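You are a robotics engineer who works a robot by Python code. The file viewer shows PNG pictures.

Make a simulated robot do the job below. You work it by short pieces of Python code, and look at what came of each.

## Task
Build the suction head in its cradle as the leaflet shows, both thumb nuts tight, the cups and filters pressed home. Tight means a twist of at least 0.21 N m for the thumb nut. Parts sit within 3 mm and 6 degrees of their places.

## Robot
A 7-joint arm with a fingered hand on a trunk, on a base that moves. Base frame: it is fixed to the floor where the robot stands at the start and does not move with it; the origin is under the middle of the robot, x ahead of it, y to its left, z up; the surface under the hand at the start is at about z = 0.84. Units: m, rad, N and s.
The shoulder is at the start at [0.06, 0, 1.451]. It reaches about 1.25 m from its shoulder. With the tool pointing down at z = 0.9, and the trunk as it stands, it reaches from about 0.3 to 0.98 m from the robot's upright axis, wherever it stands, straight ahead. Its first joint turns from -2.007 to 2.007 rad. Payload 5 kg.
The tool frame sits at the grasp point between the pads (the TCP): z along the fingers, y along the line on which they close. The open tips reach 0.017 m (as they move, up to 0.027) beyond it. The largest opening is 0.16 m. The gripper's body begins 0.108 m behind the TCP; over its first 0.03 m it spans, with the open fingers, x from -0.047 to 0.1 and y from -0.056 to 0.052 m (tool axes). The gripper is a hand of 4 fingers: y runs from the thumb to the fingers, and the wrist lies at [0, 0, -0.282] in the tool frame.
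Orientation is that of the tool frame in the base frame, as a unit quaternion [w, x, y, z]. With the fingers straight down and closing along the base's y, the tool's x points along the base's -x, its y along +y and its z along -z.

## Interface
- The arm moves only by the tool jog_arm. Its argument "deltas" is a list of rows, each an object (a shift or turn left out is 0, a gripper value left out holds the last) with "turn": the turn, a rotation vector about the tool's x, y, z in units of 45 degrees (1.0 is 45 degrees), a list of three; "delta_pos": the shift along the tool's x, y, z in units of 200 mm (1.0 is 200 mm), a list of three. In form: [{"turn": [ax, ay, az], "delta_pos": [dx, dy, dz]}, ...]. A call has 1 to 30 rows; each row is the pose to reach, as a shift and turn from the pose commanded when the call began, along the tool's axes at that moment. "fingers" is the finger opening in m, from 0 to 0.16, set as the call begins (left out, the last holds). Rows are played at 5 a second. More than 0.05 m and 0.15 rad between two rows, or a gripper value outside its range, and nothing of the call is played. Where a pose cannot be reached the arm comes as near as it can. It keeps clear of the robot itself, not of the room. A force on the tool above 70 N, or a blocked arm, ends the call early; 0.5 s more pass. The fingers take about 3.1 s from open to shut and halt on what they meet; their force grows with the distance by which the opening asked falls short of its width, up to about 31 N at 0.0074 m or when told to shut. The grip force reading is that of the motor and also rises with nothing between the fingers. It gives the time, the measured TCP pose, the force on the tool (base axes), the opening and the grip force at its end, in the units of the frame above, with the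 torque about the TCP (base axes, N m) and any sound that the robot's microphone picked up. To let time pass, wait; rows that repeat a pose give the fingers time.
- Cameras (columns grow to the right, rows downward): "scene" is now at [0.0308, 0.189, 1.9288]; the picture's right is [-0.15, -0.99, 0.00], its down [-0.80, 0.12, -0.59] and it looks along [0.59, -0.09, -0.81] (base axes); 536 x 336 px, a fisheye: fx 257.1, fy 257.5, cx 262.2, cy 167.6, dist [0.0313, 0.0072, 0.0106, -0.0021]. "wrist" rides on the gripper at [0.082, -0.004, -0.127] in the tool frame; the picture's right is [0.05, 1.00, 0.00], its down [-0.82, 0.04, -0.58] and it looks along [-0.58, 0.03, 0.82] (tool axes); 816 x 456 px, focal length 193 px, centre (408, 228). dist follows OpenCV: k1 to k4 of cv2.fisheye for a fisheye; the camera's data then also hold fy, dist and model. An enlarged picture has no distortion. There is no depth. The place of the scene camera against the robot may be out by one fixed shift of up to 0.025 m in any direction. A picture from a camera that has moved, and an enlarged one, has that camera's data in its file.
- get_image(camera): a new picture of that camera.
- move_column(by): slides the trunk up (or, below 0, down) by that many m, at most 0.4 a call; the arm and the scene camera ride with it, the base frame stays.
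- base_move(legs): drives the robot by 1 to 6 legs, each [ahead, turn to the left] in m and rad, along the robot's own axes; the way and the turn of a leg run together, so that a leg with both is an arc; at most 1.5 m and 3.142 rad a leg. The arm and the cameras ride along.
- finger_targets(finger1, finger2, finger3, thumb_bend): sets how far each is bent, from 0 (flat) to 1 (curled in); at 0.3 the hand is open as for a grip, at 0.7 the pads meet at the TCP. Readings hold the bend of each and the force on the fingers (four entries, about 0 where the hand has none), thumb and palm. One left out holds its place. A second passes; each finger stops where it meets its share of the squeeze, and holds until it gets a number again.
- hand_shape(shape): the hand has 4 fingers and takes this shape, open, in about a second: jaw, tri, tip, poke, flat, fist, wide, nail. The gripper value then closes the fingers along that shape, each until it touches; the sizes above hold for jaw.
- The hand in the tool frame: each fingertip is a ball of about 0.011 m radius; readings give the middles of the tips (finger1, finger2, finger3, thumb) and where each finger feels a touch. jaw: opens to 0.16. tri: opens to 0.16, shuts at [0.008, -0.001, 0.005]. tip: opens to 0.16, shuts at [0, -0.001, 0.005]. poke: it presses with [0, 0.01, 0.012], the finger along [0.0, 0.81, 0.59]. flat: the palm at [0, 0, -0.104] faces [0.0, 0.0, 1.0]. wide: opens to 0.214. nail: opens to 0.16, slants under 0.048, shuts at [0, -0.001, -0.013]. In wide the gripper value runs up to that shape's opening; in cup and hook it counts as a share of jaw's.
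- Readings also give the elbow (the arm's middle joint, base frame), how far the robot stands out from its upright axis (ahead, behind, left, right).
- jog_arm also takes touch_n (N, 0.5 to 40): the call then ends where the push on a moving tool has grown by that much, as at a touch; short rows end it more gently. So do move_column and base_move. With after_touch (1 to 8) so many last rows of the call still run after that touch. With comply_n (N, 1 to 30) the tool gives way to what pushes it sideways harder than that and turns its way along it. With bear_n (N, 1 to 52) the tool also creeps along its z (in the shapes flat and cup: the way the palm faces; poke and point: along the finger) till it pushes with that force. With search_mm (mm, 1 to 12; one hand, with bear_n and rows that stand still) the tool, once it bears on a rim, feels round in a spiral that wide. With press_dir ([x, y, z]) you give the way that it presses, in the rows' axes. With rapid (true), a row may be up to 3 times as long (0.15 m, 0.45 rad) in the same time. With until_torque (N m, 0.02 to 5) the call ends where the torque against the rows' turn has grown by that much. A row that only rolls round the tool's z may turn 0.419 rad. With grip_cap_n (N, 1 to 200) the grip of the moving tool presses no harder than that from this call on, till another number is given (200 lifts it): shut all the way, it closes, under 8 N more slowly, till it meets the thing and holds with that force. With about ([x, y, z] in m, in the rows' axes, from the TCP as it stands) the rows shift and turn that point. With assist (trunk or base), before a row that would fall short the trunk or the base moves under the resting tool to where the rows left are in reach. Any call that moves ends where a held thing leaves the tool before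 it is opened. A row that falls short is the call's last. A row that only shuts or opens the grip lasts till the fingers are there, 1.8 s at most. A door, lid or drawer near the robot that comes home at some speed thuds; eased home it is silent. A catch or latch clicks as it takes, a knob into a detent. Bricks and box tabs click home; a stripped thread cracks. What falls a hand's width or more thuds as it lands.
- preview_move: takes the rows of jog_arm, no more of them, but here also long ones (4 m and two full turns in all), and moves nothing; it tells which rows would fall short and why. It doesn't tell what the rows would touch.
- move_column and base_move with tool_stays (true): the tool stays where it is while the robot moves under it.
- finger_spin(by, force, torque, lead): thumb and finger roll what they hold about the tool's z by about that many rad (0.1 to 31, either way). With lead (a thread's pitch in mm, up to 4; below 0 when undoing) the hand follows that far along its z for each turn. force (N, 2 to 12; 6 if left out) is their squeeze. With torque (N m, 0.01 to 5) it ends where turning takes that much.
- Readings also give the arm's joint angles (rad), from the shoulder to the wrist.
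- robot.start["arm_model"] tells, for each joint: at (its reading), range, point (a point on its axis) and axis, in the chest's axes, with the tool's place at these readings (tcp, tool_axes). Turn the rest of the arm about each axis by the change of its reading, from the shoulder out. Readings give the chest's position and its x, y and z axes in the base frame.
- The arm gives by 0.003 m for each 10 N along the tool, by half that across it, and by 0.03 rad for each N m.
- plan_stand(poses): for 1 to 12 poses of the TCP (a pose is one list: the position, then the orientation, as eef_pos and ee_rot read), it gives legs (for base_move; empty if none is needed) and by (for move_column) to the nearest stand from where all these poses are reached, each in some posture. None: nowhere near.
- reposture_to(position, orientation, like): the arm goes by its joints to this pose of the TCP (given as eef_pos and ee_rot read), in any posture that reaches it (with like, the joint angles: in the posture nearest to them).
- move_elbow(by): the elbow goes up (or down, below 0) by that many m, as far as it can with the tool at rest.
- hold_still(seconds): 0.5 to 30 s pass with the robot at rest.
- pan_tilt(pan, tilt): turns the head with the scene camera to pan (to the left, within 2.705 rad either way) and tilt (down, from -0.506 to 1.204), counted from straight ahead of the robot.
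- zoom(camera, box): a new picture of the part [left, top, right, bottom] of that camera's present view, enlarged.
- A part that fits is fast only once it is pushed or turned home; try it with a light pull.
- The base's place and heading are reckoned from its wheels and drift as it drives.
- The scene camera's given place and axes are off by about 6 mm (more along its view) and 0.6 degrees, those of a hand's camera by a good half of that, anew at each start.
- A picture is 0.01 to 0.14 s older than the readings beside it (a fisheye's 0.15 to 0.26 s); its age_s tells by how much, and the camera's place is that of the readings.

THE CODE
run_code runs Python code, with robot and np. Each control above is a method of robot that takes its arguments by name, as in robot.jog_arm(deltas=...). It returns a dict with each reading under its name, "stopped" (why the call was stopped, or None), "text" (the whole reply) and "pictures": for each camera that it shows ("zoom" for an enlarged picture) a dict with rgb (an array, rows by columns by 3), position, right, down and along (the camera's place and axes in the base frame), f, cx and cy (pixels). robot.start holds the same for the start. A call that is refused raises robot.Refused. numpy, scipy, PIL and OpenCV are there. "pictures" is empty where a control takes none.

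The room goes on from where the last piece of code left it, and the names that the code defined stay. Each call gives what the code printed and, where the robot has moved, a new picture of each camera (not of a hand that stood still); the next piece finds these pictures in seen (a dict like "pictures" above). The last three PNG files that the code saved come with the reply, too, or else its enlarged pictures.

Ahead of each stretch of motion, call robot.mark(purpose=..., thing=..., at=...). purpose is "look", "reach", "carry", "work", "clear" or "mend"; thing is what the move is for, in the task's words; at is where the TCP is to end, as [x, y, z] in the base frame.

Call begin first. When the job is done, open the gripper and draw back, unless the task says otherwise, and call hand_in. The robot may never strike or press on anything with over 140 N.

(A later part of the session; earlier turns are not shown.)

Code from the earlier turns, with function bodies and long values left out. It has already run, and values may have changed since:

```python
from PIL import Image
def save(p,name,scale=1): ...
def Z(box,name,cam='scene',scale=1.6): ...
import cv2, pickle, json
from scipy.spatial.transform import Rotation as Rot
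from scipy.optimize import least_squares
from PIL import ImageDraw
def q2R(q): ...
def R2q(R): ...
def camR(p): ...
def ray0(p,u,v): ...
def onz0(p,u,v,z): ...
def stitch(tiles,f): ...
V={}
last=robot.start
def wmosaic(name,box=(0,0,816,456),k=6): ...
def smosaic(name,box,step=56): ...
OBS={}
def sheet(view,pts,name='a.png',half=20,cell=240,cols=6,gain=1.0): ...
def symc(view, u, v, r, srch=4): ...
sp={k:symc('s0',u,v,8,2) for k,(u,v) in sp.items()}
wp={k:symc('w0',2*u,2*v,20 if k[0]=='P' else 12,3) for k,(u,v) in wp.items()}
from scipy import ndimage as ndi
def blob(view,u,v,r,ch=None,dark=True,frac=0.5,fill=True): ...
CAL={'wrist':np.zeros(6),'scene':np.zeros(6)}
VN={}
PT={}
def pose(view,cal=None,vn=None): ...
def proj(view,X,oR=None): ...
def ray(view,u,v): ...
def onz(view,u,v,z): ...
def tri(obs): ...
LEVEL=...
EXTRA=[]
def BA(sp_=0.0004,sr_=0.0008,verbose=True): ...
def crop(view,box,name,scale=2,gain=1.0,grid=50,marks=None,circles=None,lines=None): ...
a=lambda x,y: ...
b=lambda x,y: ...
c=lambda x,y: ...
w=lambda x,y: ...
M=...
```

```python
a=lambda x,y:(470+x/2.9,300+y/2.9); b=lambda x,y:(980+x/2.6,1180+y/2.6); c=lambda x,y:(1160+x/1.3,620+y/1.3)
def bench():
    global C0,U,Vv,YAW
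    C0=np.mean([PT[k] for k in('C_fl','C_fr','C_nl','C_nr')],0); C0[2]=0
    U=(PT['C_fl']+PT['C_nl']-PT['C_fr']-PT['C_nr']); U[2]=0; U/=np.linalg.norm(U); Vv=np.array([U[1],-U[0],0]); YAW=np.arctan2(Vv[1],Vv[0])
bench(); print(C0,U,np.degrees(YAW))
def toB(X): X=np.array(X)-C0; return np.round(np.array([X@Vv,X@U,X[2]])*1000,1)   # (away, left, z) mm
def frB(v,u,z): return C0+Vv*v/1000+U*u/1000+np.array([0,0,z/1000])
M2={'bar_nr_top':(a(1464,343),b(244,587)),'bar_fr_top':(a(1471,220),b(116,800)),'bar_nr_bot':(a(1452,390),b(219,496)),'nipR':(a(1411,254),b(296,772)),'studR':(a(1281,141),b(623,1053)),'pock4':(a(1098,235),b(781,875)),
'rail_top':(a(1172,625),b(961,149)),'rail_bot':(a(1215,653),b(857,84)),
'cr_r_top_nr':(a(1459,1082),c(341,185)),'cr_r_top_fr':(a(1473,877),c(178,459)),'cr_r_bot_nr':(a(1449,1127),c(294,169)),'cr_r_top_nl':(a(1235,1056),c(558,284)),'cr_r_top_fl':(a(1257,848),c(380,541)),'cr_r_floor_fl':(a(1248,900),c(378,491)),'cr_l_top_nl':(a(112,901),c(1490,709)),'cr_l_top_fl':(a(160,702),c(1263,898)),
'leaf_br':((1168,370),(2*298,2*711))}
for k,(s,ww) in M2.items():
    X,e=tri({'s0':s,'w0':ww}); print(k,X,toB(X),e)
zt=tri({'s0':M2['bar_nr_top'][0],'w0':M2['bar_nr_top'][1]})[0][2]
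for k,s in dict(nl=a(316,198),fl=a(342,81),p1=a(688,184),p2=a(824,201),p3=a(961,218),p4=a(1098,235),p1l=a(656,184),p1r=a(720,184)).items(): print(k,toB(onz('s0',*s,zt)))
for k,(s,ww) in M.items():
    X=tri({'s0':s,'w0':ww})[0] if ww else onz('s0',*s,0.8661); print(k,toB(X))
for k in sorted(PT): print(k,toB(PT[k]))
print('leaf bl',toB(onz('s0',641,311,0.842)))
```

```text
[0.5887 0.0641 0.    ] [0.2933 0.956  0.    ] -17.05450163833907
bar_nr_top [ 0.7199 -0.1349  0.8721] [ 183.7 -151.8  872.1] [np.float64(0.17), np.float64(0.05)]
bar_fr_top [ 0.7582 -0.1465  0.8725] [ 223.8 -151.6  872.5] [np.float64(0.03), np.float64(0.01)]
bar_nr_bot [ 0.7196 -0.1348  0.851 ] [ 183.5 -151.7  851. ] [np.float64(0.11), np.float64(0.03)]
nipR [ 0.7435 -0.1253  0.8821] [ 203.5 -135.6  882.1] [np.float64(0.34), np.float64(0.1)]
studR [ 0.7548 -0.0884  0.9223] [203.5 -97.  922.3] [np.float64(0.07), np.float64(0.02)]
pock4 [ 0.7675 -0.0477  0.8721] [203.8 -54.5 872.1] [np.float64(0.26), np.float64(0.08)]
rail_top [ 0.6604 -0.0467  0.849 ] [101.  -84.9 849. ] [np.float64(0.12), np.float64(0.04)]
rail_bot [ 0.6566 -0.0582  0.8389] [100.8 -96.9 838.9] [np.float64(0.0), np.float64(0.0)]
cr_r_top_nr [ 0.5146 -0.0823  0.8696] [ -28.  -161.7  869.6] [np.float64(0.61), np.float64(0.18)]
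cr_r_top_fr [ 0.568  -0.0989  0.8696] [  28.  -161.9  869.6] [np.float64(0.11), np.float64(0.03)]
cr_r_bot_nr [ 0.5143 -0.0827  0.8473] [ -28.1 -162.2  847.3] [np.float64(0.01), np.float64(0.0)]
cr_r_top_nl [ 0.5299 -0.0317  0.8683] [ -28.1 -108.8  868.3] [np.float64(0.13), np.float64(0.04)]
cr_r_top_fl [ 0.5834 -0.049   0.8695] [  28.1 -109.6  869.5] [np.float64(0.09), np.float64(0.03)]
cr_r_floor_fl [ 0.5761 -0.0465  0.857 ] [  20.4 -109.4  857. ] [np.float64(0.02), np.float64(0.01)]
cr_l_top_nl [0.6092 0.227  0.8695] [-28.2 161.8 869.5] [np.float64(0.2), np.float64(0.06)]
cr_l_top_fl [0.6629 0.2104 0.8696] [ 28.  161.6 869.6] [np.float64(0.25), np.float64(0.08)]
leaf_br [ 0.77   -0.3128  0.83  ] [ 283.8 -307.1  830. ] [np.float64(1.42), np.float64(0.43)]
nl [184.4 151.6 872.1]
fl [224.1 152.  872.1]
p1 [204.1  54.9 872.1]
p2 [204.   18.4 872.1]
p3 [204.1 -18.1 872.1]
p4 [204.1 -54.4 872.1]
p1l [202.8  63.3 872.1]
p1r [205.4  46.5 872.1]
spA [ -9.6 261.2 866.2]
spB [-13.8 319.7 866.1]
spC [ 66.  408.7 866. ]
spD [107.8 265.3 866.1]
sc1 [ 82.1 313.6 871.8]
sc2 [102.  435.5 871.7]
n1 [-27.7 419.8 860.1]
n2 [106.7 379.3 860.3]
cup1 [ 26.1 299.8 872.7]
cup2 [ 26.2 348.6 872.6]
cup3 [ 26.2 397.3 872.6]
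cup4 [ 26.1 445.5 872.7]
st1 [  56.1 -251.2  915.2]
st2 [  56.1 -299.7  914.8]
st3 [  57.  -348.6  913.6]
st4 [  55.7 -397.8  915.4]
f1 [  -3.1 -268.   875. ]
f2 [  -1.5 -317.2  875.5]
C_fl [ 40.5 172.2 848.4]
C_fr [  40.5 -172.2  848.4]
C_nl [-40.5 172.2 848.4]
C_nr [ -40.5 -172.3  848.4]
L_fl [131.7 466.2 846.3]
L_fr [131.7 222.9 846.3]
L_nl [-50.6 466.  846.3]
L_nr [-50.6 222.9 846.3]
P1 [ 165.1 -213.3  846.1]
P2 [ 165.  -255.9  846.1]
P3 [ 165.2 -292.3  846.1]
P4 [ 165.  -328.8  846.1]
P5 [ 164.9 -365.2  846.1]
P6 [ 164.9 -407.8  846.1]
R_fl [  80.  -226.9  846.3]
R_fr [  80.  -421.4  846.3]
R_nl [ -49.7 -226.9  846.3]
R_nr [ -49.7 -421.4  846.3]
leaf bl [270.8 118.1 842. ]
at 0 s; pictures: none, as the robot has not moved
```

```python
EXTRA.append(lambda c,vn,P:(np.linalg.norm(P['C_fl']-P['C_fr'])-0.340)/0.0005)
BA(); bench(); print(C0,np.degrees(YAW))
for k,(s,ww) in list(M2.items())[:9]:
    X,e=tri({'s0':s,'w0':ww}); print(k,X,toB(X))
for k,s,ww in [('F',(988,242),(2*470,2*875)),('nut7',(1054,143),(2*406,2*990)),('cup8',(1192,158),(2*258,2*961)),('blue',(1006,300),(2*455,2*810))]:
    X,e=tri({'s0':s,'w0':ww}); print(k,toB(X),e)
print('crossbar',toB(onz('s0',770,428,0.847)),toB(onz('s0',770,442,0.847)))
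def Ryaw(psi):   # tool pointing down; psi = heading of the tool's y axis in the base
    y=np.array([np.cos(psi),np.sin(psi),0]); z=np.array([0,0,-1.]); return np.array([np.cross(y,z),y,z]).T
CMD=[np.array(robot.start['eef_pos']),q2R(robot.start['ee_rot'])]
def rows_for(poses):
    P,R=CMD
    return [{'delta_pos':(R.T@(p-P)/0.2).tolist(),'turn':(Rot.from_matrix(R.T@r).as_rotvec()/(np.pi/4)).tolist()} for p,r in poses]
for nm,X in dict(bar=frB(201,0,870),cr=frB(0,0,880),left=frB(100,430,865),right=frB(55,-395,900)).items():
    print(nm,X,robot.preview_move(deltas=rows_for([(X,Ryaw(YAW))]))['text'])
```

```text
cost 3.9619059318535275
wrist [-0.1246  0.2821 -0.5247  5.5814 -5.7604 -2.1216] sd [2.947  2.9469 2.9583 1.7354 2.8322 3.8474]
scene [-3.4464  8.4766 14.4279 -5.9775  4.2735 -8.6196] sd [4.5132 4.2216 3.4768 2.4515 3.4579 3.8904]
s0 vn [ 0.0012  0.0023 -0.0109 -0.0688  0.0674  0.0367] rms 0.08 worst P3 0.2
w0 vn [-0.0012 -0.0023  0.0105 -0.1418  0.1179 -0.0306] rms 0.17 worst P3 0.5
[0.5871 0.0604 0.    ] -17.054405771935517
bar_nr_top [ 0.7166 -0.136   0.8765] [ 181.4 -149.9  876.5]
bar_fr_top [ 0.7544 -0.1475  0.8769] [ 220.9 -149.7  876.9]
bar_nr_bot [ 0.7163 -0.1359  0.8557] [ 181.1 -149.8  855.7]
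nipR [ 0.7399 -0.1265  0.8864] [ 200.9 -133.9  886.4]
studR [ 0.7511 -0.0901  0.9261] [200.9 -95.8 926.1]
pock4 [ 0.7637 -0.05    0.8765] [201.2 -53.8 876.5]
rail_top [ 0.6579 -0.049   0.8537] [ 99.7 -83.8 853.7]
rail_bot [ 0.6542 -0.0602  0.8437] [ 99.5 -95.7 843.7]
cr_r_top_nr [ 0.5139 -0.0841  0.8741] [ -27.6 -159.6  874.1]
F [ 314.9 -146.7  924.2] [np.float64(0.43), np.float64(0.13)]
nut7 [ 354.4 -183.1  998. ] [np.float64(0.67), np.float64(0.2)]
cup8 [ 354.3 -284.2  997.9] [np.float64(0.16), np.float64(0.05)]
blue [ 289.8 -167.1  887.4] [np.float64(0.03), np.float64(0.01)]
crossbar [170.    0.9 847. ] [157.2  -0.6 847. ]
bar [0.7793 0.0015 0.87  ] every row is in reach
fingertips at the last pose, as now bent (base frame): [[0.874, 0.003, 0.863], [0.866, -0.026, 0.863], [0.857, -0.054, 0.863], [0.692, 0.028, 0.866]]
cr [0.5871 0.0604 0.88  ] every row is in reach
fingertips at the last pose, as now bent (base frame): [[0.682, 0.062, 0.873], [0.673, 0.033, 0.873], [0.665, 0.004, 0.873], [0.499, 0.087, 0.876]]
left [0.8088 0.4422 0.865 ] every row is in reach
fingertips at the last pose, as now bent (base frame): [[0.904, 0.444, 0.858], [0.895, 0.415, 0.858], [0.886, 0.386, 0.858], [0.721, 0.468, 0.861]]
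right [ 0.5239 -0.3333  0.9   ] every row is in reach
fingertips at the last pose, as now bent (base frame): [[0.619, -0.332, 0.893], [0.61, -0.361, 0.893], [0.601, -0.389, 0.893], [0.436, -0.307, 0.896]]
at 0 s; pictures: scene, wrist
```

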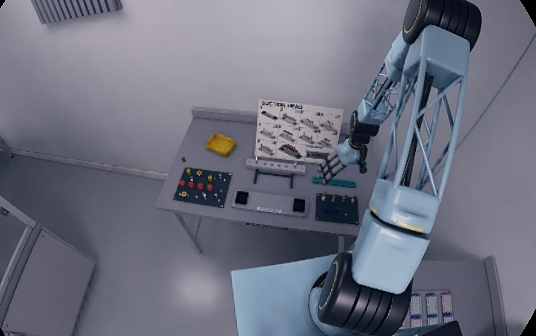

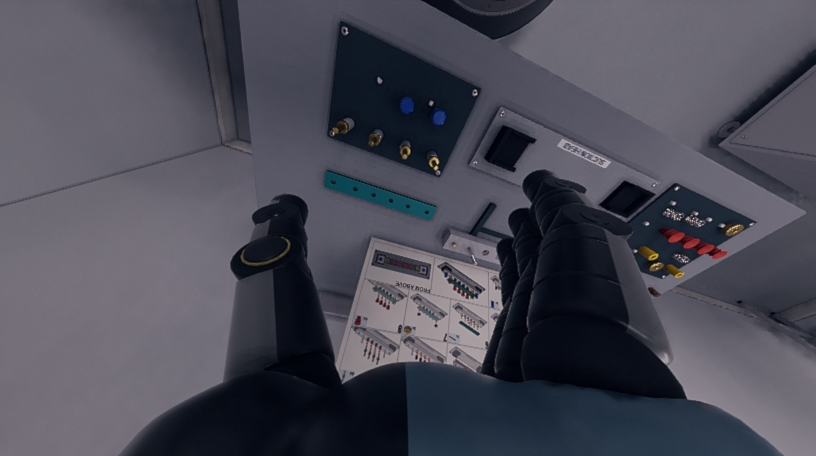

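```python
LOG=[]
def show(r):
    P=np.array(r['eef_pos']); R=q2R(r['ee_rot'])
    print('t',r['t'],'stop',r['stopped'],'| B',toB(P),'cmd',toB(CMD[0]),'rot err',np.round(Rot.from_matrix(R@CMD[1].T).as_rotvec()*1000,1),'| F',r['contact_force'],'T',r['torque'],'w',r['gripper_width'],'gf',r['gripper_force'],r['finger forces'])
    known=('t:','eef_pos','ee_rot','contact_force','torque:','gripper_','shape','bend','finger forces','fingertips','joint angles','elbow','trunk travel','robot x','stands out','chest','head pan')
    for l in r['text'].split('\n'):
        if l.strip() and not l.startswith(known): print('   ',l)
def upd(r):
    global last
    last=r; LOG.append({k:v for k,v in r.items() if k!='pictures'})
def jog(poses,quiet=False,**kw):
    r=robot.jog_arm(deltas=rows_for(poses),**kw); upd(r)
    if r['stopped'] or any(k in kw for k in('bear_n','comply_n')):
        CMD[0]=np.array(r['eef_pos']); CMD[1]=poses[-1][1] if not ('comply_n' in kw or 'until_torque' in kw) else q2R(r['ee_rot'])
    else: CMD[0],CMD[1]=np.array(poses[-1][0]),poses[-1][1]
    if not quiet: show(r)
    return r
def path(pts,R1=None,rad=0.04,vmax=0.042,acc=0.014,vend=None,slow=0.0,vslow=0.008,slow0=0.0,turn=(0.0,1.0),wmax=0.13):
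    pts=[CMD[0]]+[np.array(p,float) for p in pts]; R0=CMD[1]; R1=R0 if R1 is None else R1
    D=[pts[0]]
    for i in range(1,len(pts)-1):
        a,b,c=pts[i-1],pts[i],pts[i+1]; la,lc=np.linalg.norm(b-a),np.linalg.norm(c-b)
        rr=rad[i-1] if isinstance(rad,(list,tuple)) else rad
        p0=b+(a-b)/la*min(rr,la*(0.5 if i>1 else 1)); p1=b+(c-b)/lc*min(rr,lc*(0.5 if i<len(pts)-2 else 1))
        for t in np.linspace(0,1,20): D.append((1-t)**2*p0+2*t*(1-t)*b+t*t*p1)
    D.append(pts[-1]); D=np.array(D); s=np.r_[0,np.cumsum(np.linalg.norm(np.diff(D,axis=0),axis=1)+1e-9)]; L=s[-1]
    rv=Rot.from_matrix(R1@R0.T).as_rotvec(); ang=np.linalg.norm(rv)
    ss=np.linspace(0,L,800); ds=ss[1]
    x=np.clip((ss/L-turn[0])/(turn[1]-turn[0]),0,1); fr=x*x*(3-2*x)*0.5+0.5*x
    v=np.minimum(vmax,wmax/(np.abs(np.gradient(fr*ang,ds))+1e-9))
    v[ss>L-slow]=np.minimum(v[ss>L-slow],vslow); v[ss<slow0]=np.minimum(v[ss<slow0],vslow)
    v[0]=v[-1]=0.002
    for i in range(1,len(v)): v[i]=min(v[i],np.sqrt(v[i-1]**2+2*acc*ds))
    for i in range(len(v)-2,-1,-1): v[i]=min(v[i],np.sqrt(v[i+1]**2+2*acc*ds))
    t=np.r_[0,np.cumsum(ds/(0.5*(v[1:]+v[:-1])))]; n=max(1,int(np.ceil(t[-1])))
    out=[]
    for k in range(1,n+1):
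        sk=np.interp(k*t[-1]/n,t,ss); p=np.array([np.interp(sk,s,D[:,j]) for j in range(3)])
        out.append((p,Rot.from_rotvec(rv*np.interp(sk,ss,fr)).as_matrix()@R0))
    out[-1]=(pts[-1],R1)
    return out
def go(pts,R1=None,jk={},**kw):
    ps=path(pts,R1,**kw); assert len(ps)<=30,len(ps)
    return jog(ps,**jk)
R0=Ryaw(YAW)
tgt=frB(201,0,955)
ps=path([frB(150,-40,1040),tgt],R0,rad=0.12,turn=(0,0.9)); print(len(ps))
robot.mark(purpose='reach',thing='bar (suction head body)',at=frB(201,0,872).tolist())
r=jog(ps,fingers=0.07)
print(r['text'])
```

```text
18
t 4.2 stop None | B [202.4   0.1 954.3] cmd [201.   0. 955.] rot err [-0.8  4.4 -0.5] | F [0.1, -0.1, 0.2] T [0.02, -0.02, -0.02] w 0.0695 gf 0.1 [0.0, 0.0, 0.0, 0.0, 0.1, 0.1]
    joints allow a turn about the tool's z of: [3.491, -4.014]
t: 4.2
eef_pos: [0.7807, 0.0012, 0.9543]
ee_rot: [-0.001, 0.804, 0.594, -0.002]
contact_force: [0.1, -0.1, 0.2]
torque: [0.02, -0.02, -0.02]
gripper_width: 0.0695
gripper_force: 0.1
shape: jaw
bend: [0.53, 0.53, 0.53, 0.53]
finger forces: [0.0, 0.0, 0.0, 0.0, 0.1, 0.1]
fingertips: [[0.03, 0.0446, 0.0059], [0.0003, 0.0452, 0.0058], [-0.0304, 0.0444, 0.0052], [0.0006, -0.0463, 0.0039]]
joint angles: [-0.229, 1.168, -0.33, 1.531, 0.606, 0.55, -0.14]
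elbow: [0.5282, 0.0954, 1.6132]
joints allow a turn about the tool's z of: [3.491, -4.014]
trunk travel left (down, up): [-0.806, 0.184]
robot x, y, heading: [0.0029, -0.0007, -0.004]
stands out: [0.874, 0.31, 0.35, 0.35]
chest position: [0.0004, 0.0012, 1.4522]
chest axes: [[1.0, 0.0, -0.0001], [0.0, 1.0, -0.0002], [0.0001, 0.0002, 1.0]]
head pan, tilt: [-0.154, 0.935]
at 4 s; pictures: scene, wrist
```

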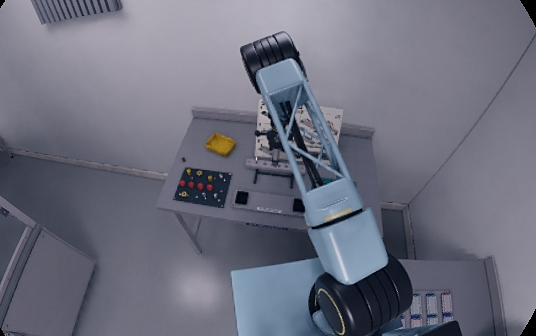

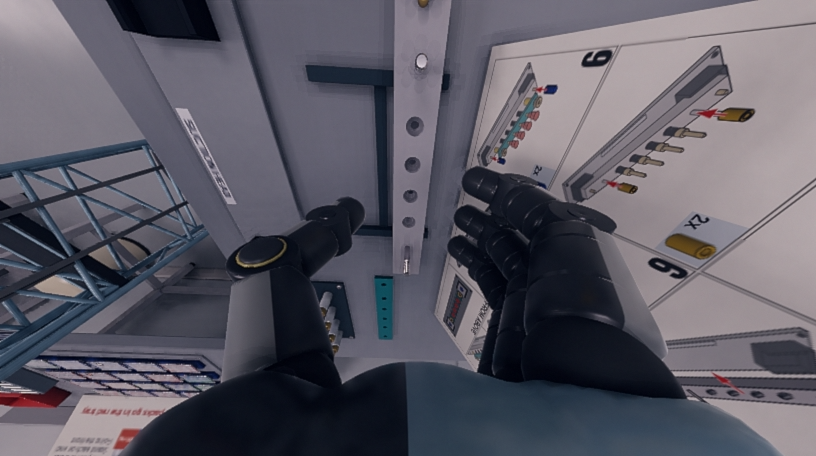

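```python
w1=wmosaic('w1',(136,0,544,380))
for n in('w0','w1'):
    p=V[n]; print(p['R'].T@(p['position']-p['P']),Rot.from_matrix(p['R'].T@camR(p)).as_rotvec())
PB={'pock1':frB(201,54,876.5),'pock2':frB(201,18,876.5),'pock3':frB(201,-18,876.5),'pock4':frB(201,-54,876.5),'studL':frB(201,96,926),'studR':frB(201,-96,926)}
crop('w1',(0,0,2448,2280),'a.png',0.6,1.3,grid=200,marks=list(PT.values())+list(PB.values()))
s1=smosaic('s1',[168,150,336,206]); save(s1,'b.png')
```

```text
[ 0.0812 -0.0035 -0.126 ] [-0.4925 -0.467   1.4661]
[ 0.0806 -0.0055 -0.1267] [-0.4921 -0.4656  1.4685]
at 4 s; pictures: a.png, b.png
```

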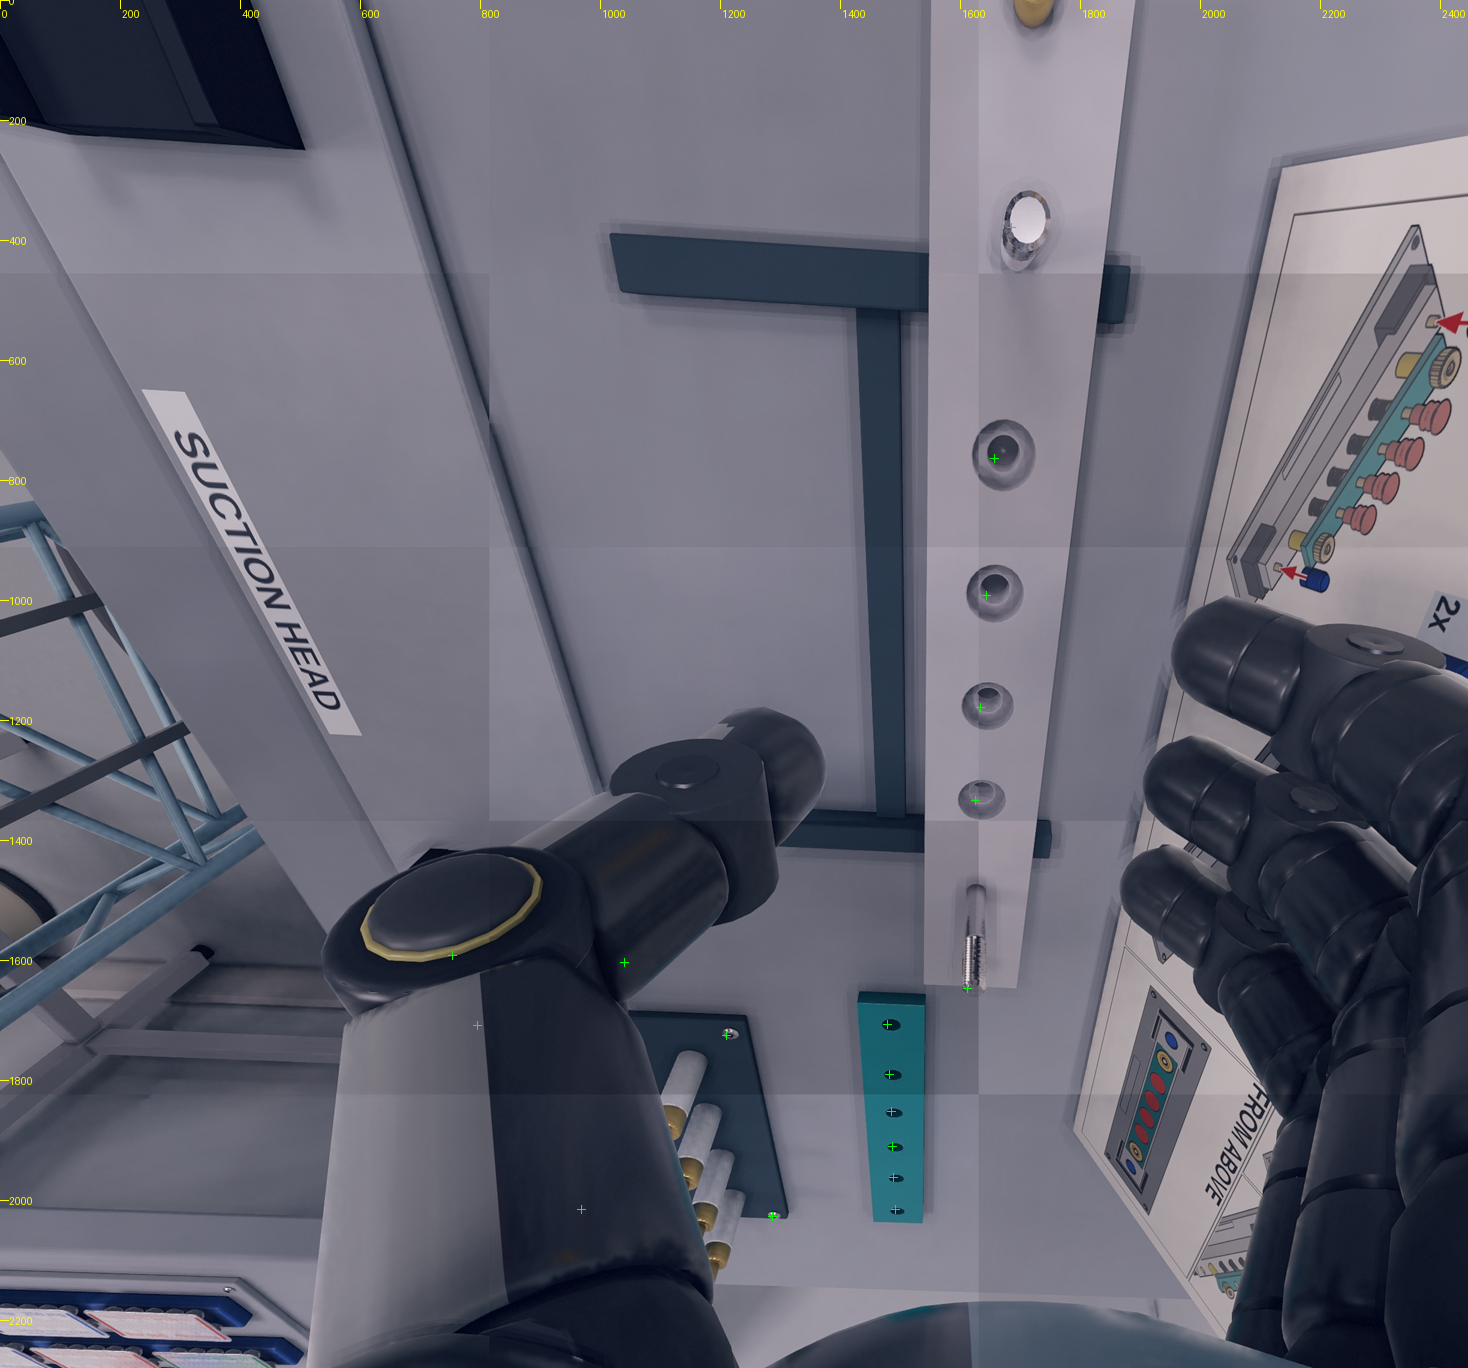

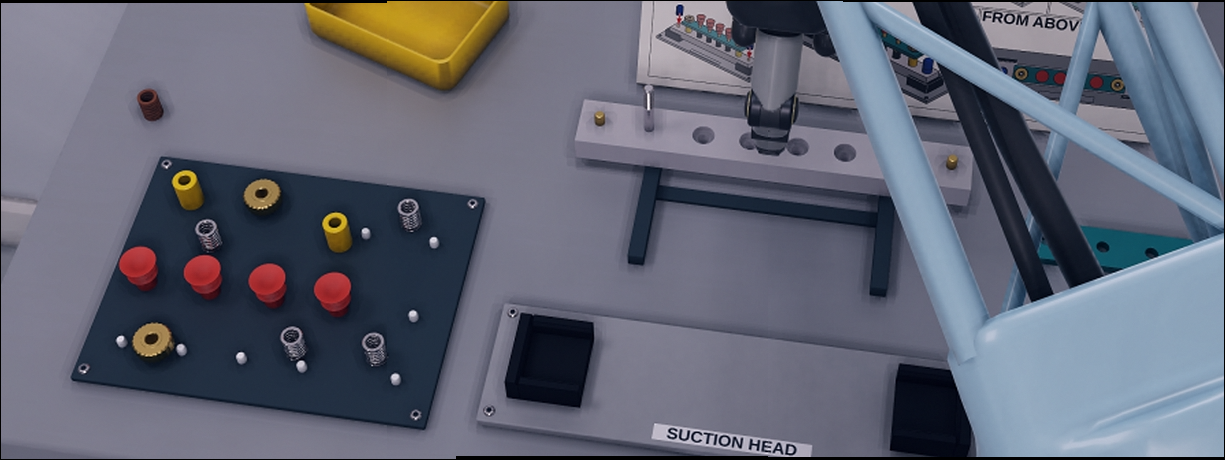

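```python
k6=lambda x,y:(x/0.6,y/0.6)
wp={'b0_p1':k6(1004,455),'b0_p2':k6(995,593),'b0_p3':k6(988,705),'b0_p4':k6(982,799),'b0_studL':k6(1028,219),'R_fl':k6(731,1034),'R_fr':k6(774,1215),
'P1':k6(891,1024),'P2':k6(893,1074),'P3':k6(894,1112),'P4':k6(895,1147),'P5':k6(896,1178),'P6':k6(897,1210),'lab_fl':k6(184,392),'lab_nl':k6(142,390),'lab_fr':k6(362,735),'lab_nr':k6(330,734),'b0_nr':k6(924,984),'b0_fr':k6(1016,988),'crl_fr':k6(304,150)}
for k in wp:
    if k[0]=='P': wp[k]=blob('w1',*wp[k],20,ch=(-1,1,0))
wp['b0_studL']=blob('w1',*wp['b0_studL'],50,dark=False,frac=0.6)
sheet('w1',{k:v for k,v in wp.items() if k.startswith('b0_p') or k=='b0_studL'},'a.png',half=70,cell=280,cols=5,gain=1.2)
sheet('w1',{k:v for k,v in wp.items() if not(k.startswith('b0_p') or k=='b0_studL')},'b.png',half=20,gain=1.3)
crop('w1',(950,950,2448,1750),'c.png',1.0,2.0,grid=100)
```

```text
at 4 s; pictures: a.png, b.png, c.png
```

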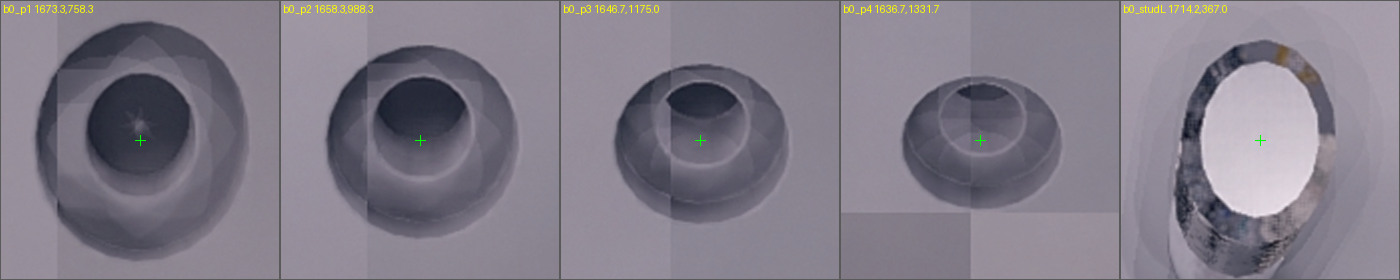

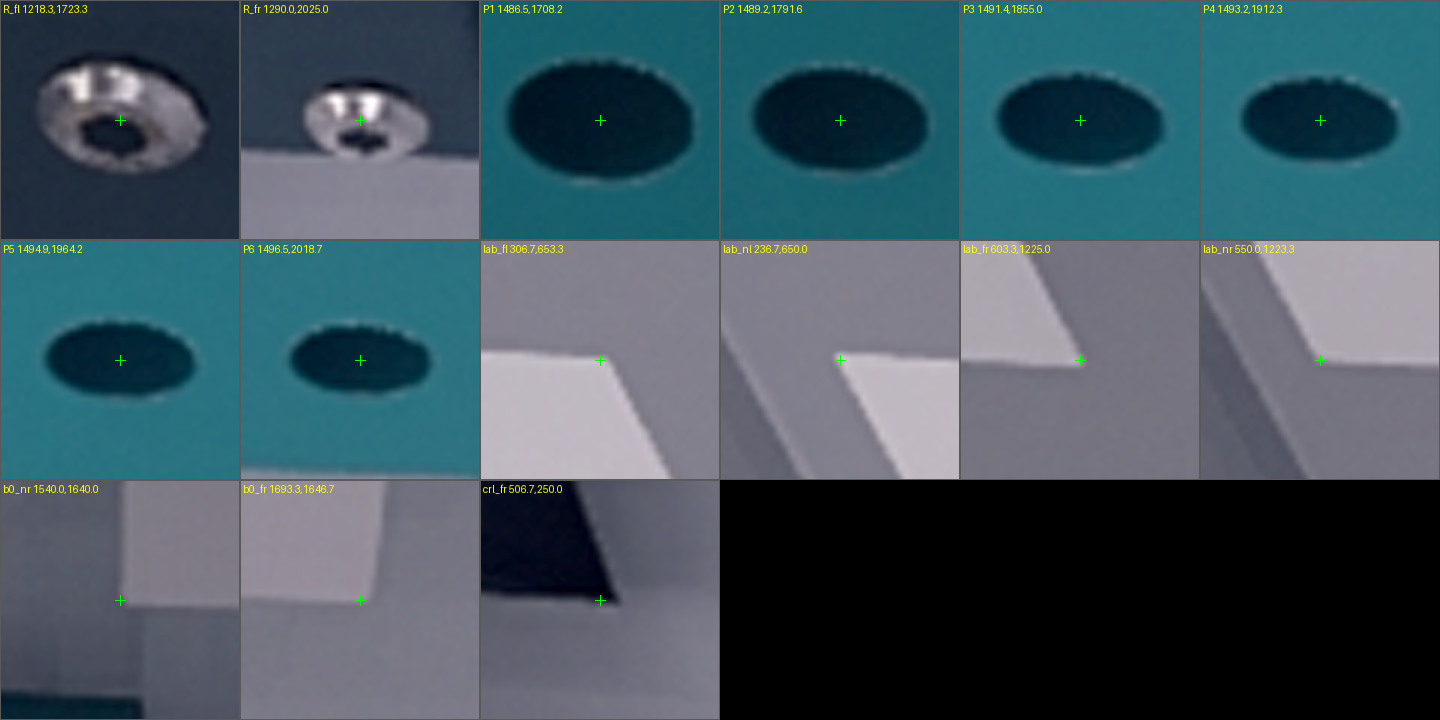

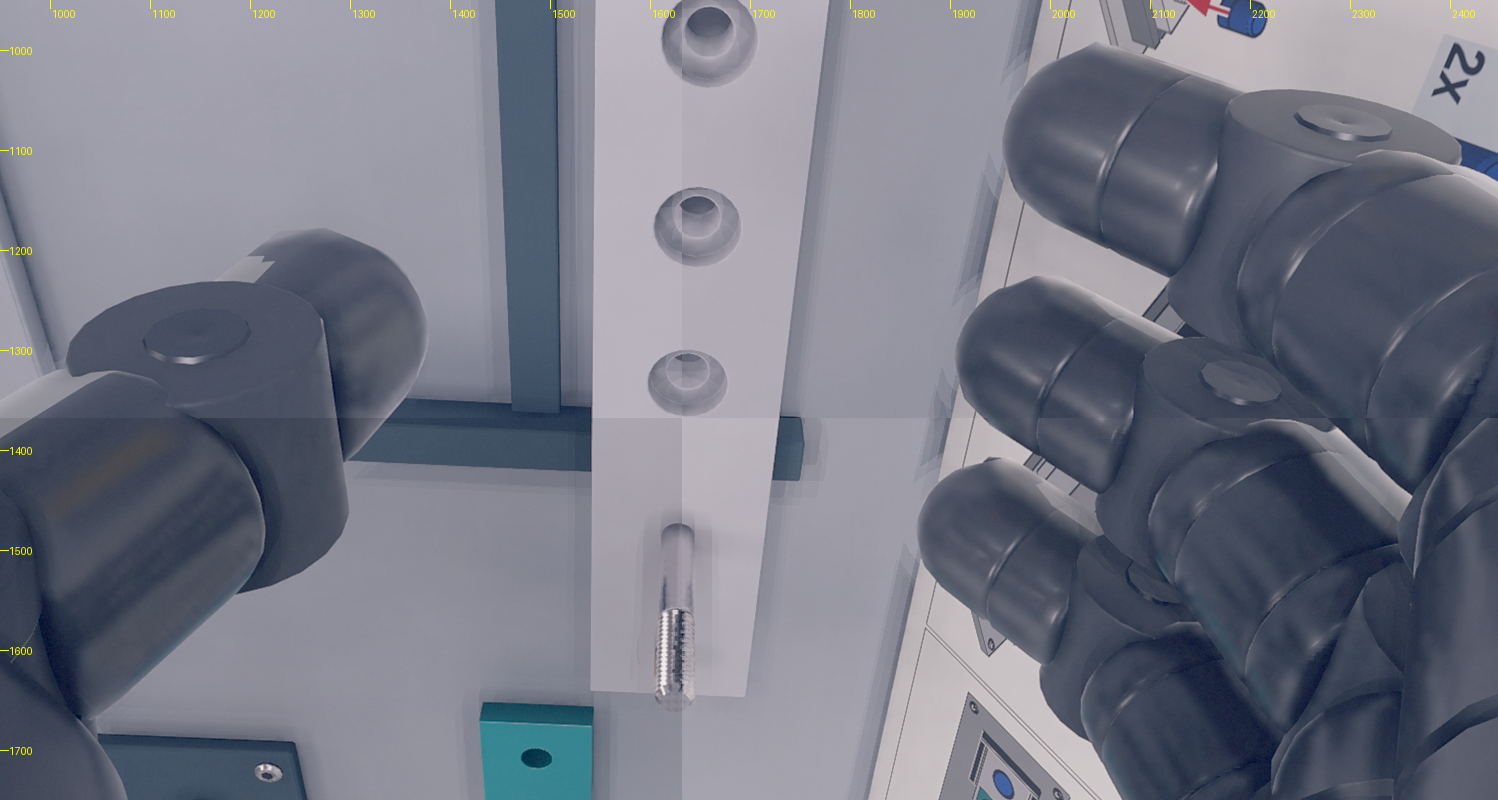

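```python
wp.update(b0_p1=(1674.3,758.8),b0_p2=(1659.3,989.0),b0_p3=(1647.4,1176.6),b0_p4=(1637.6,1333.0),R_fl=(1217.2,1725.7),R_fr=(1290.3,2028.3),lab_fl=(307.5,653.0),lab_nl=(235.7,648.8),lab_fr=(604.2,1226.3),lab_nr=(549.8,1223.5),b0_nr=(1540.3,1640.8),b0_fr=(1694.8,1647.0),crl_fr=(510.2,250.7))
for k,v in wp.items(): OBS['w1',k]=v
a=lambda x,y:(470+x/2.9,300+y/2.9); b=lambda x,y:(980+x/2.6,1180+y/2.6); c=lambda x,y:(1160+x/1.3,620+y/1.3)
for k,v in dict(b0_p1=a(688,184.5),b0_p2=a(824,201.5),b0_p3=a(961,218.5),b0_p4=a(1098.5,235.5),b0_nr=a(1464,343),b0_fr=a(1471,220),lab_fl=a(544,1020),lab_nl=a(537,1064),lab_fr=a(1004,1083),lab_nr=a(998,1130),crl_fr=a(368,728),b0_studL=a(529,48)).items(): OBS['s0',k]=v
for k,v in dict(b0_p4=b(781.5,875.5),b0_nr=b(244,587),b0_fr=b(116,800),lab_nr=c(757,278),lab_fr=c(714,334),lab_nl=c(1139,458),lab_fl=c(1091,507),crl_fr=c(1113,837)).items(): OBS['w0',k]=v
LEVEL+= [['b0_p1','b0_p2','b0_p3','b0_p4','b0_nr','b0_fr'],['lab_fl','lab_nl','lab_fr','lab_nr']]
BA(sp_=0.0005,sr_=0.001); bench(); print(C0,np.degrees(YAW))
for k in sorted(PT):
    if k[0] in 'bl': print(k,toB(PT[k]))
CAMT=np.array([0.082,-0.004,-0.127])
p=V['w1']; Rtc=Rot.from_rotvec([-0.4923,-0.4663,1.4673]).as_matrix()
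def toolpose(view):
    p=V[view]; o=np.array(p['position']); Rt=camR(p)@Rtc.T; return o-Rt@CAMT,Rt
print(toolpose('w0')[0],robot.start['eef_pos'],toolpose('w1')[0],CMD[0],last['eef_pos'])
Pt,Rt=toolpose('w1'); o,Rc=pose('w1')
cs=[]
for t in np.array([[0.03,0.0448,0.0057],[0,0.0448,0.0057],[-0.03,0.0448,0.0057],[0,-0.0463,0.0039]]):
    X=Pt+Rt@t; d=X-o; D=np.linalg.norm(d); d/=D; e1=np.cross(d,[1,0,0]); e1/=np.linalg.norm(e1); cs.append((X,0.011,np.array([e1,np.cross(d,e1),d]).T))
crop('w1',(950,950,2448,1750),'c.png',1.0,2.0,grid=100,circles=cs)
```

```text
cost 191.8555017520118
wrist [-0.7656  1.4442  0.5297  6.5658 -5.7236 -1.8845] sd [1.247  1.8073 2.4436 0.9925 2.5484 3.4765]
scene [-3.8646  7.9658 15.585  -5.2429  5.0834 -7.7353] sd [3.6173 2.8167 3.0742 1.809  2.8854 3.5392]
s0 vn [ 0.0028  0.0039 -0.0174 -0.1122  0.0963  0.0428] rms 0.75 worst crl_fr 4.0
w0 vn [ 0.0251  0.0046  0.2168 -0.3241 -0.1501 -0.9738] rms 11.39 worst crl_fr 55.8
w1 vn [-0.0279 -0.0085 -0.2053  0.3179 -0.2063  0.8993] rms 0.35 worst crl_fr 0.9
[0.5888 0.0597 0.    ] -17.117652097463434
b0_fr [ 221.  -149.8  876.8]
b0_nr [ 181.1 -150.   876.8]
b0_p1 [201.1  54.3 876.8]
b0_p2 [201.1  18.2 876.8]
b0_p3 [201.1 -17.8 876.8]
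b0_p4 [201.1 -53.9 876.8]
b0_studL [201.2  96.1 926.1]
lab_fl [-32.   55.2 851.2]
lab_fr [-32.  -55.  851.2]
lab_nl [-44.   55.2 851.2]
lab_nr [-44.  -54.9 851.2]
[ 0.5614 -0.232   1.072 ] [0.5605, -0.2325, 1.0729] [0.7789 0.0004 0.954 ] [0.7793 0.0015 0.955 ] [0.7807, 0.0012, 0.9543]
at 4 s; pictures: c.png
```

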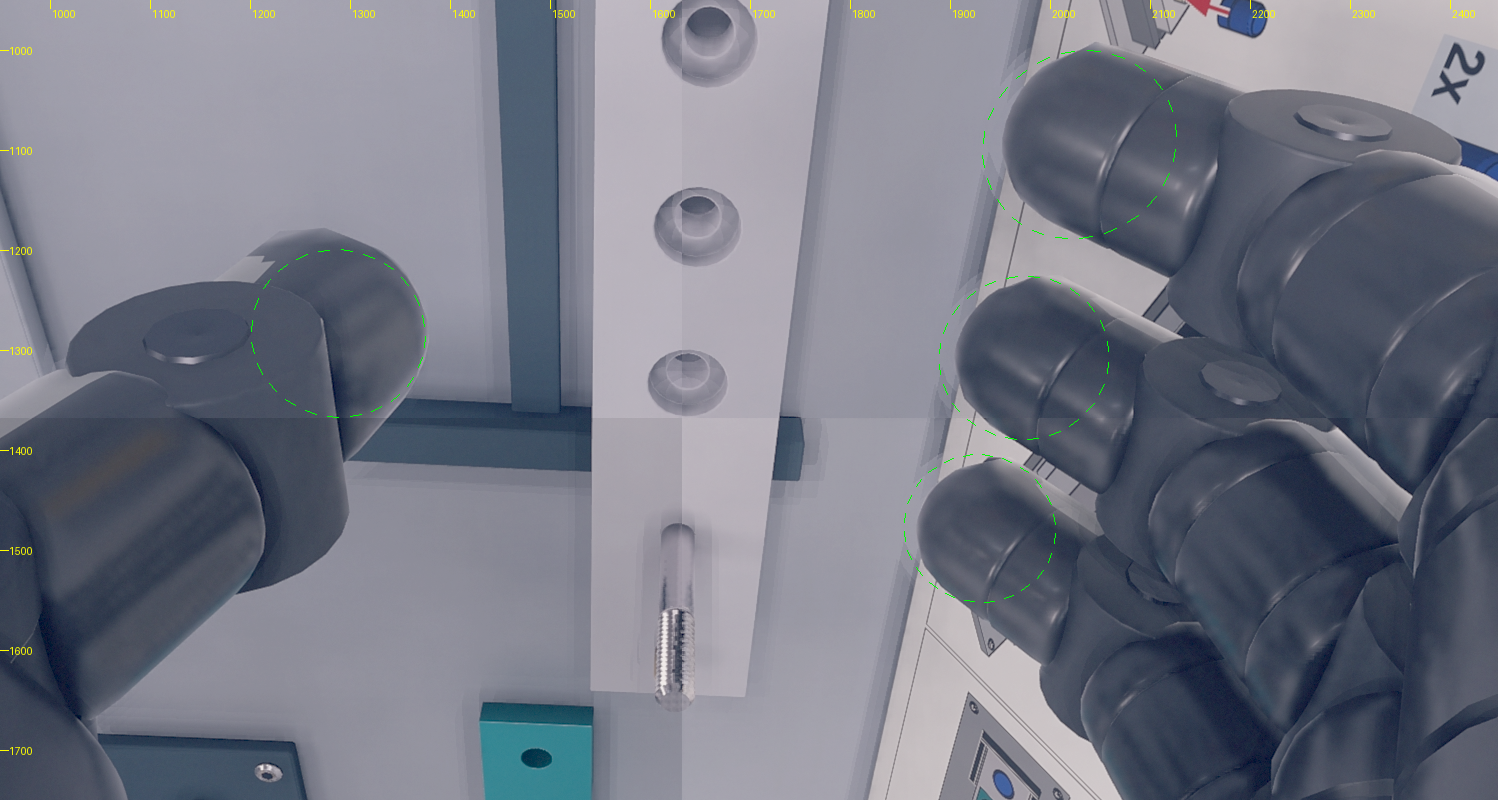

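```python
for v in('w0','w1','s0'): OBS.pop((v,'crl_fr'))
PT.pop('crl_fr'); BA(sp_=0.0005,sr_=0.001); bench(); print(C0,np.degrees(YAW)); R0=Ryaw(YAW)
bc=np.mean([PT['b0_p%d'%i] for i in(1,2,3,4)],0); print(toB(bc))
g=bc+[0,0,-0.0035]
go([g],R0,vmax=0.025)
r=jog([(g,R0)]*4,fingers=0.028)
print(r['fingertips'])
```

```text
cost 10.02648285729154
wrist [-0.5449  1.2995  0.4432  5.6549 -6.0661 -2.049 ] sd [1.2492 1.8017 2.4365 1.002  2.5531 3.4822]
scene [-3.1151  7.6562 15.4882 -5.2562  4.3577 -7.6569] sd [3.6182 2.8131 3.0718 1.8083 2.8846 3.5458]
s0 vn [ 0.0029  0.003  -0.0172 -0.1036  0.0952  0.048 ] rms 0.14 worst P3 0.3
w0 vn [ 0.021   0.0061  0.3086  0.0787 -0.295  -0.8657] rms 0.25 worst lab_fl 0.5
w1 vn [-0.0239 -0.0092 -0.2967  0.5698  0.1498  0.7946] rms 0.20 worst b0_fr 0.5
[0.5889 0.0599 0.    ] -17.11669181079745
[201.    0.2 877.2]
t 5.5 stop None | B [201.7  -0.9 874.2] cmd [201.    0.2 873.7] rot err [-0.8  4.4  0.5] | F [0.8, -0.1, 0.1] T [0.0, 0.0, 0.0] w 0.0695 gf 0.1 [0.1, 0.0, 0.1, 0.0, 0.0, 0.0]
    joints allow a turn about the tool's z of: [3.491, -4.014]
t 7.9 stop None | B [200.3  -0.5 873.6] cmd [201.    0.2 873.7] rot err [0.  0.  0.5] | F [-0.4, 0.3, 0.3] T [0.01, -0.09, -0.01] w 0.0375 gf 31.2 [8.8, 8.9, 9.1, 0.0, 27.2, 0.0]
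    mean force: [-0.02, 0.08, 0.05]
    touch: [[0.0296, 0.0204, 0.0069], [-0.0004, 0.0202, 0.0063], [-0.0299, 0.0203, 0.0059], [0.0002, -0.0197, 0.0027]]
    joints allow a turn about the tool's z of: [3.491, -4.014]
[[0.0298, 0.0276, 0.0067], [0.0002, 0.0279, 0.0065], [-0.0297, 0.0279, 0.0057], [0.0001, -0.0284, 0.0034]]
at 8 s; pictures: scene, wrist
```

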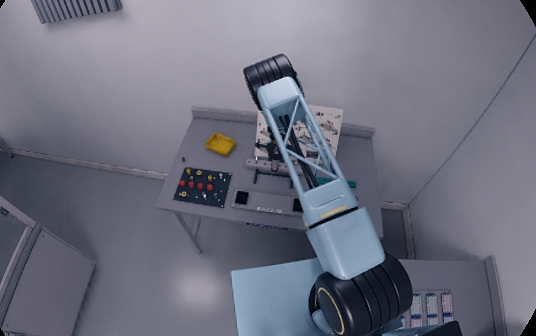

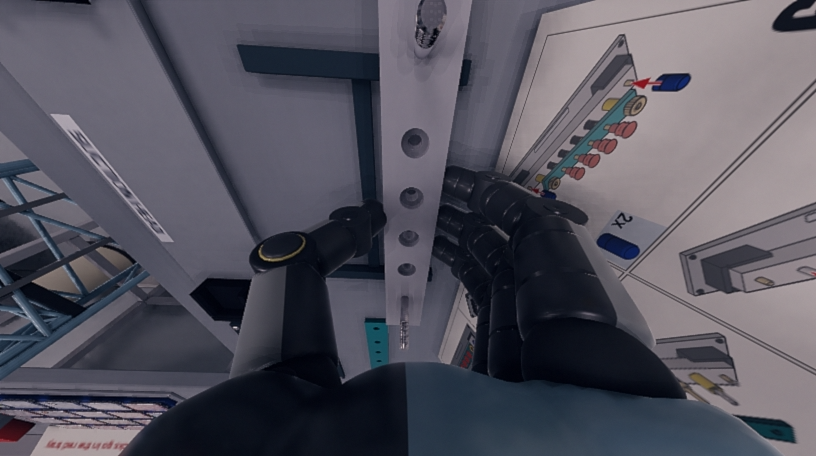

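```python
w2=wmosaic('w2',(0,0,544,380)); CMDS={'w1':frB(201,0,955),'w2':CMD[0].copy()}
robot.mark(purpose='carry',thing='bar (suction head body)',at=frB(0,0,880).tolist())
r=go([g+[0,0,0.06],frB(0,0,934),frB(0,0,902)],rad=[0.045,0.03],vmax=0.035,acc=0.01)
w3=wmosaic('w3',(136,0,680,380)); CMDS['w3']=CMD[0].copy()
crop('w3',(0,0,3264,2280),'a.png',0.5,1.5,grid=200,marks=[PT[k] for k in PT if k[0]!='b'])
```

```text
t 11.3 stop None | B [ -0.1  -1.3 901.5] cmd [  0.   0. 902.] rot err [-1.2  1.6  0.5] | F [0.2, 0.8, -6.7] T [-0.02, -0.01, -0.01] w 0.0373 gf 31.0 [8.9, 8.8, 8.9, 0.1, 26.6, 0.1]
    touch: [[0.0303, 0.0196, 0.0063], [0.0002, 0.0199, 0.0055], [-0.0297, 0.0203, 0.0067], [-0.0002, -0.0202, 0.0033]]
    joints allow a turn about the tool's z of: [3.84, -4.712]
at 11 s; pictures: scene, wrist, a.png
```

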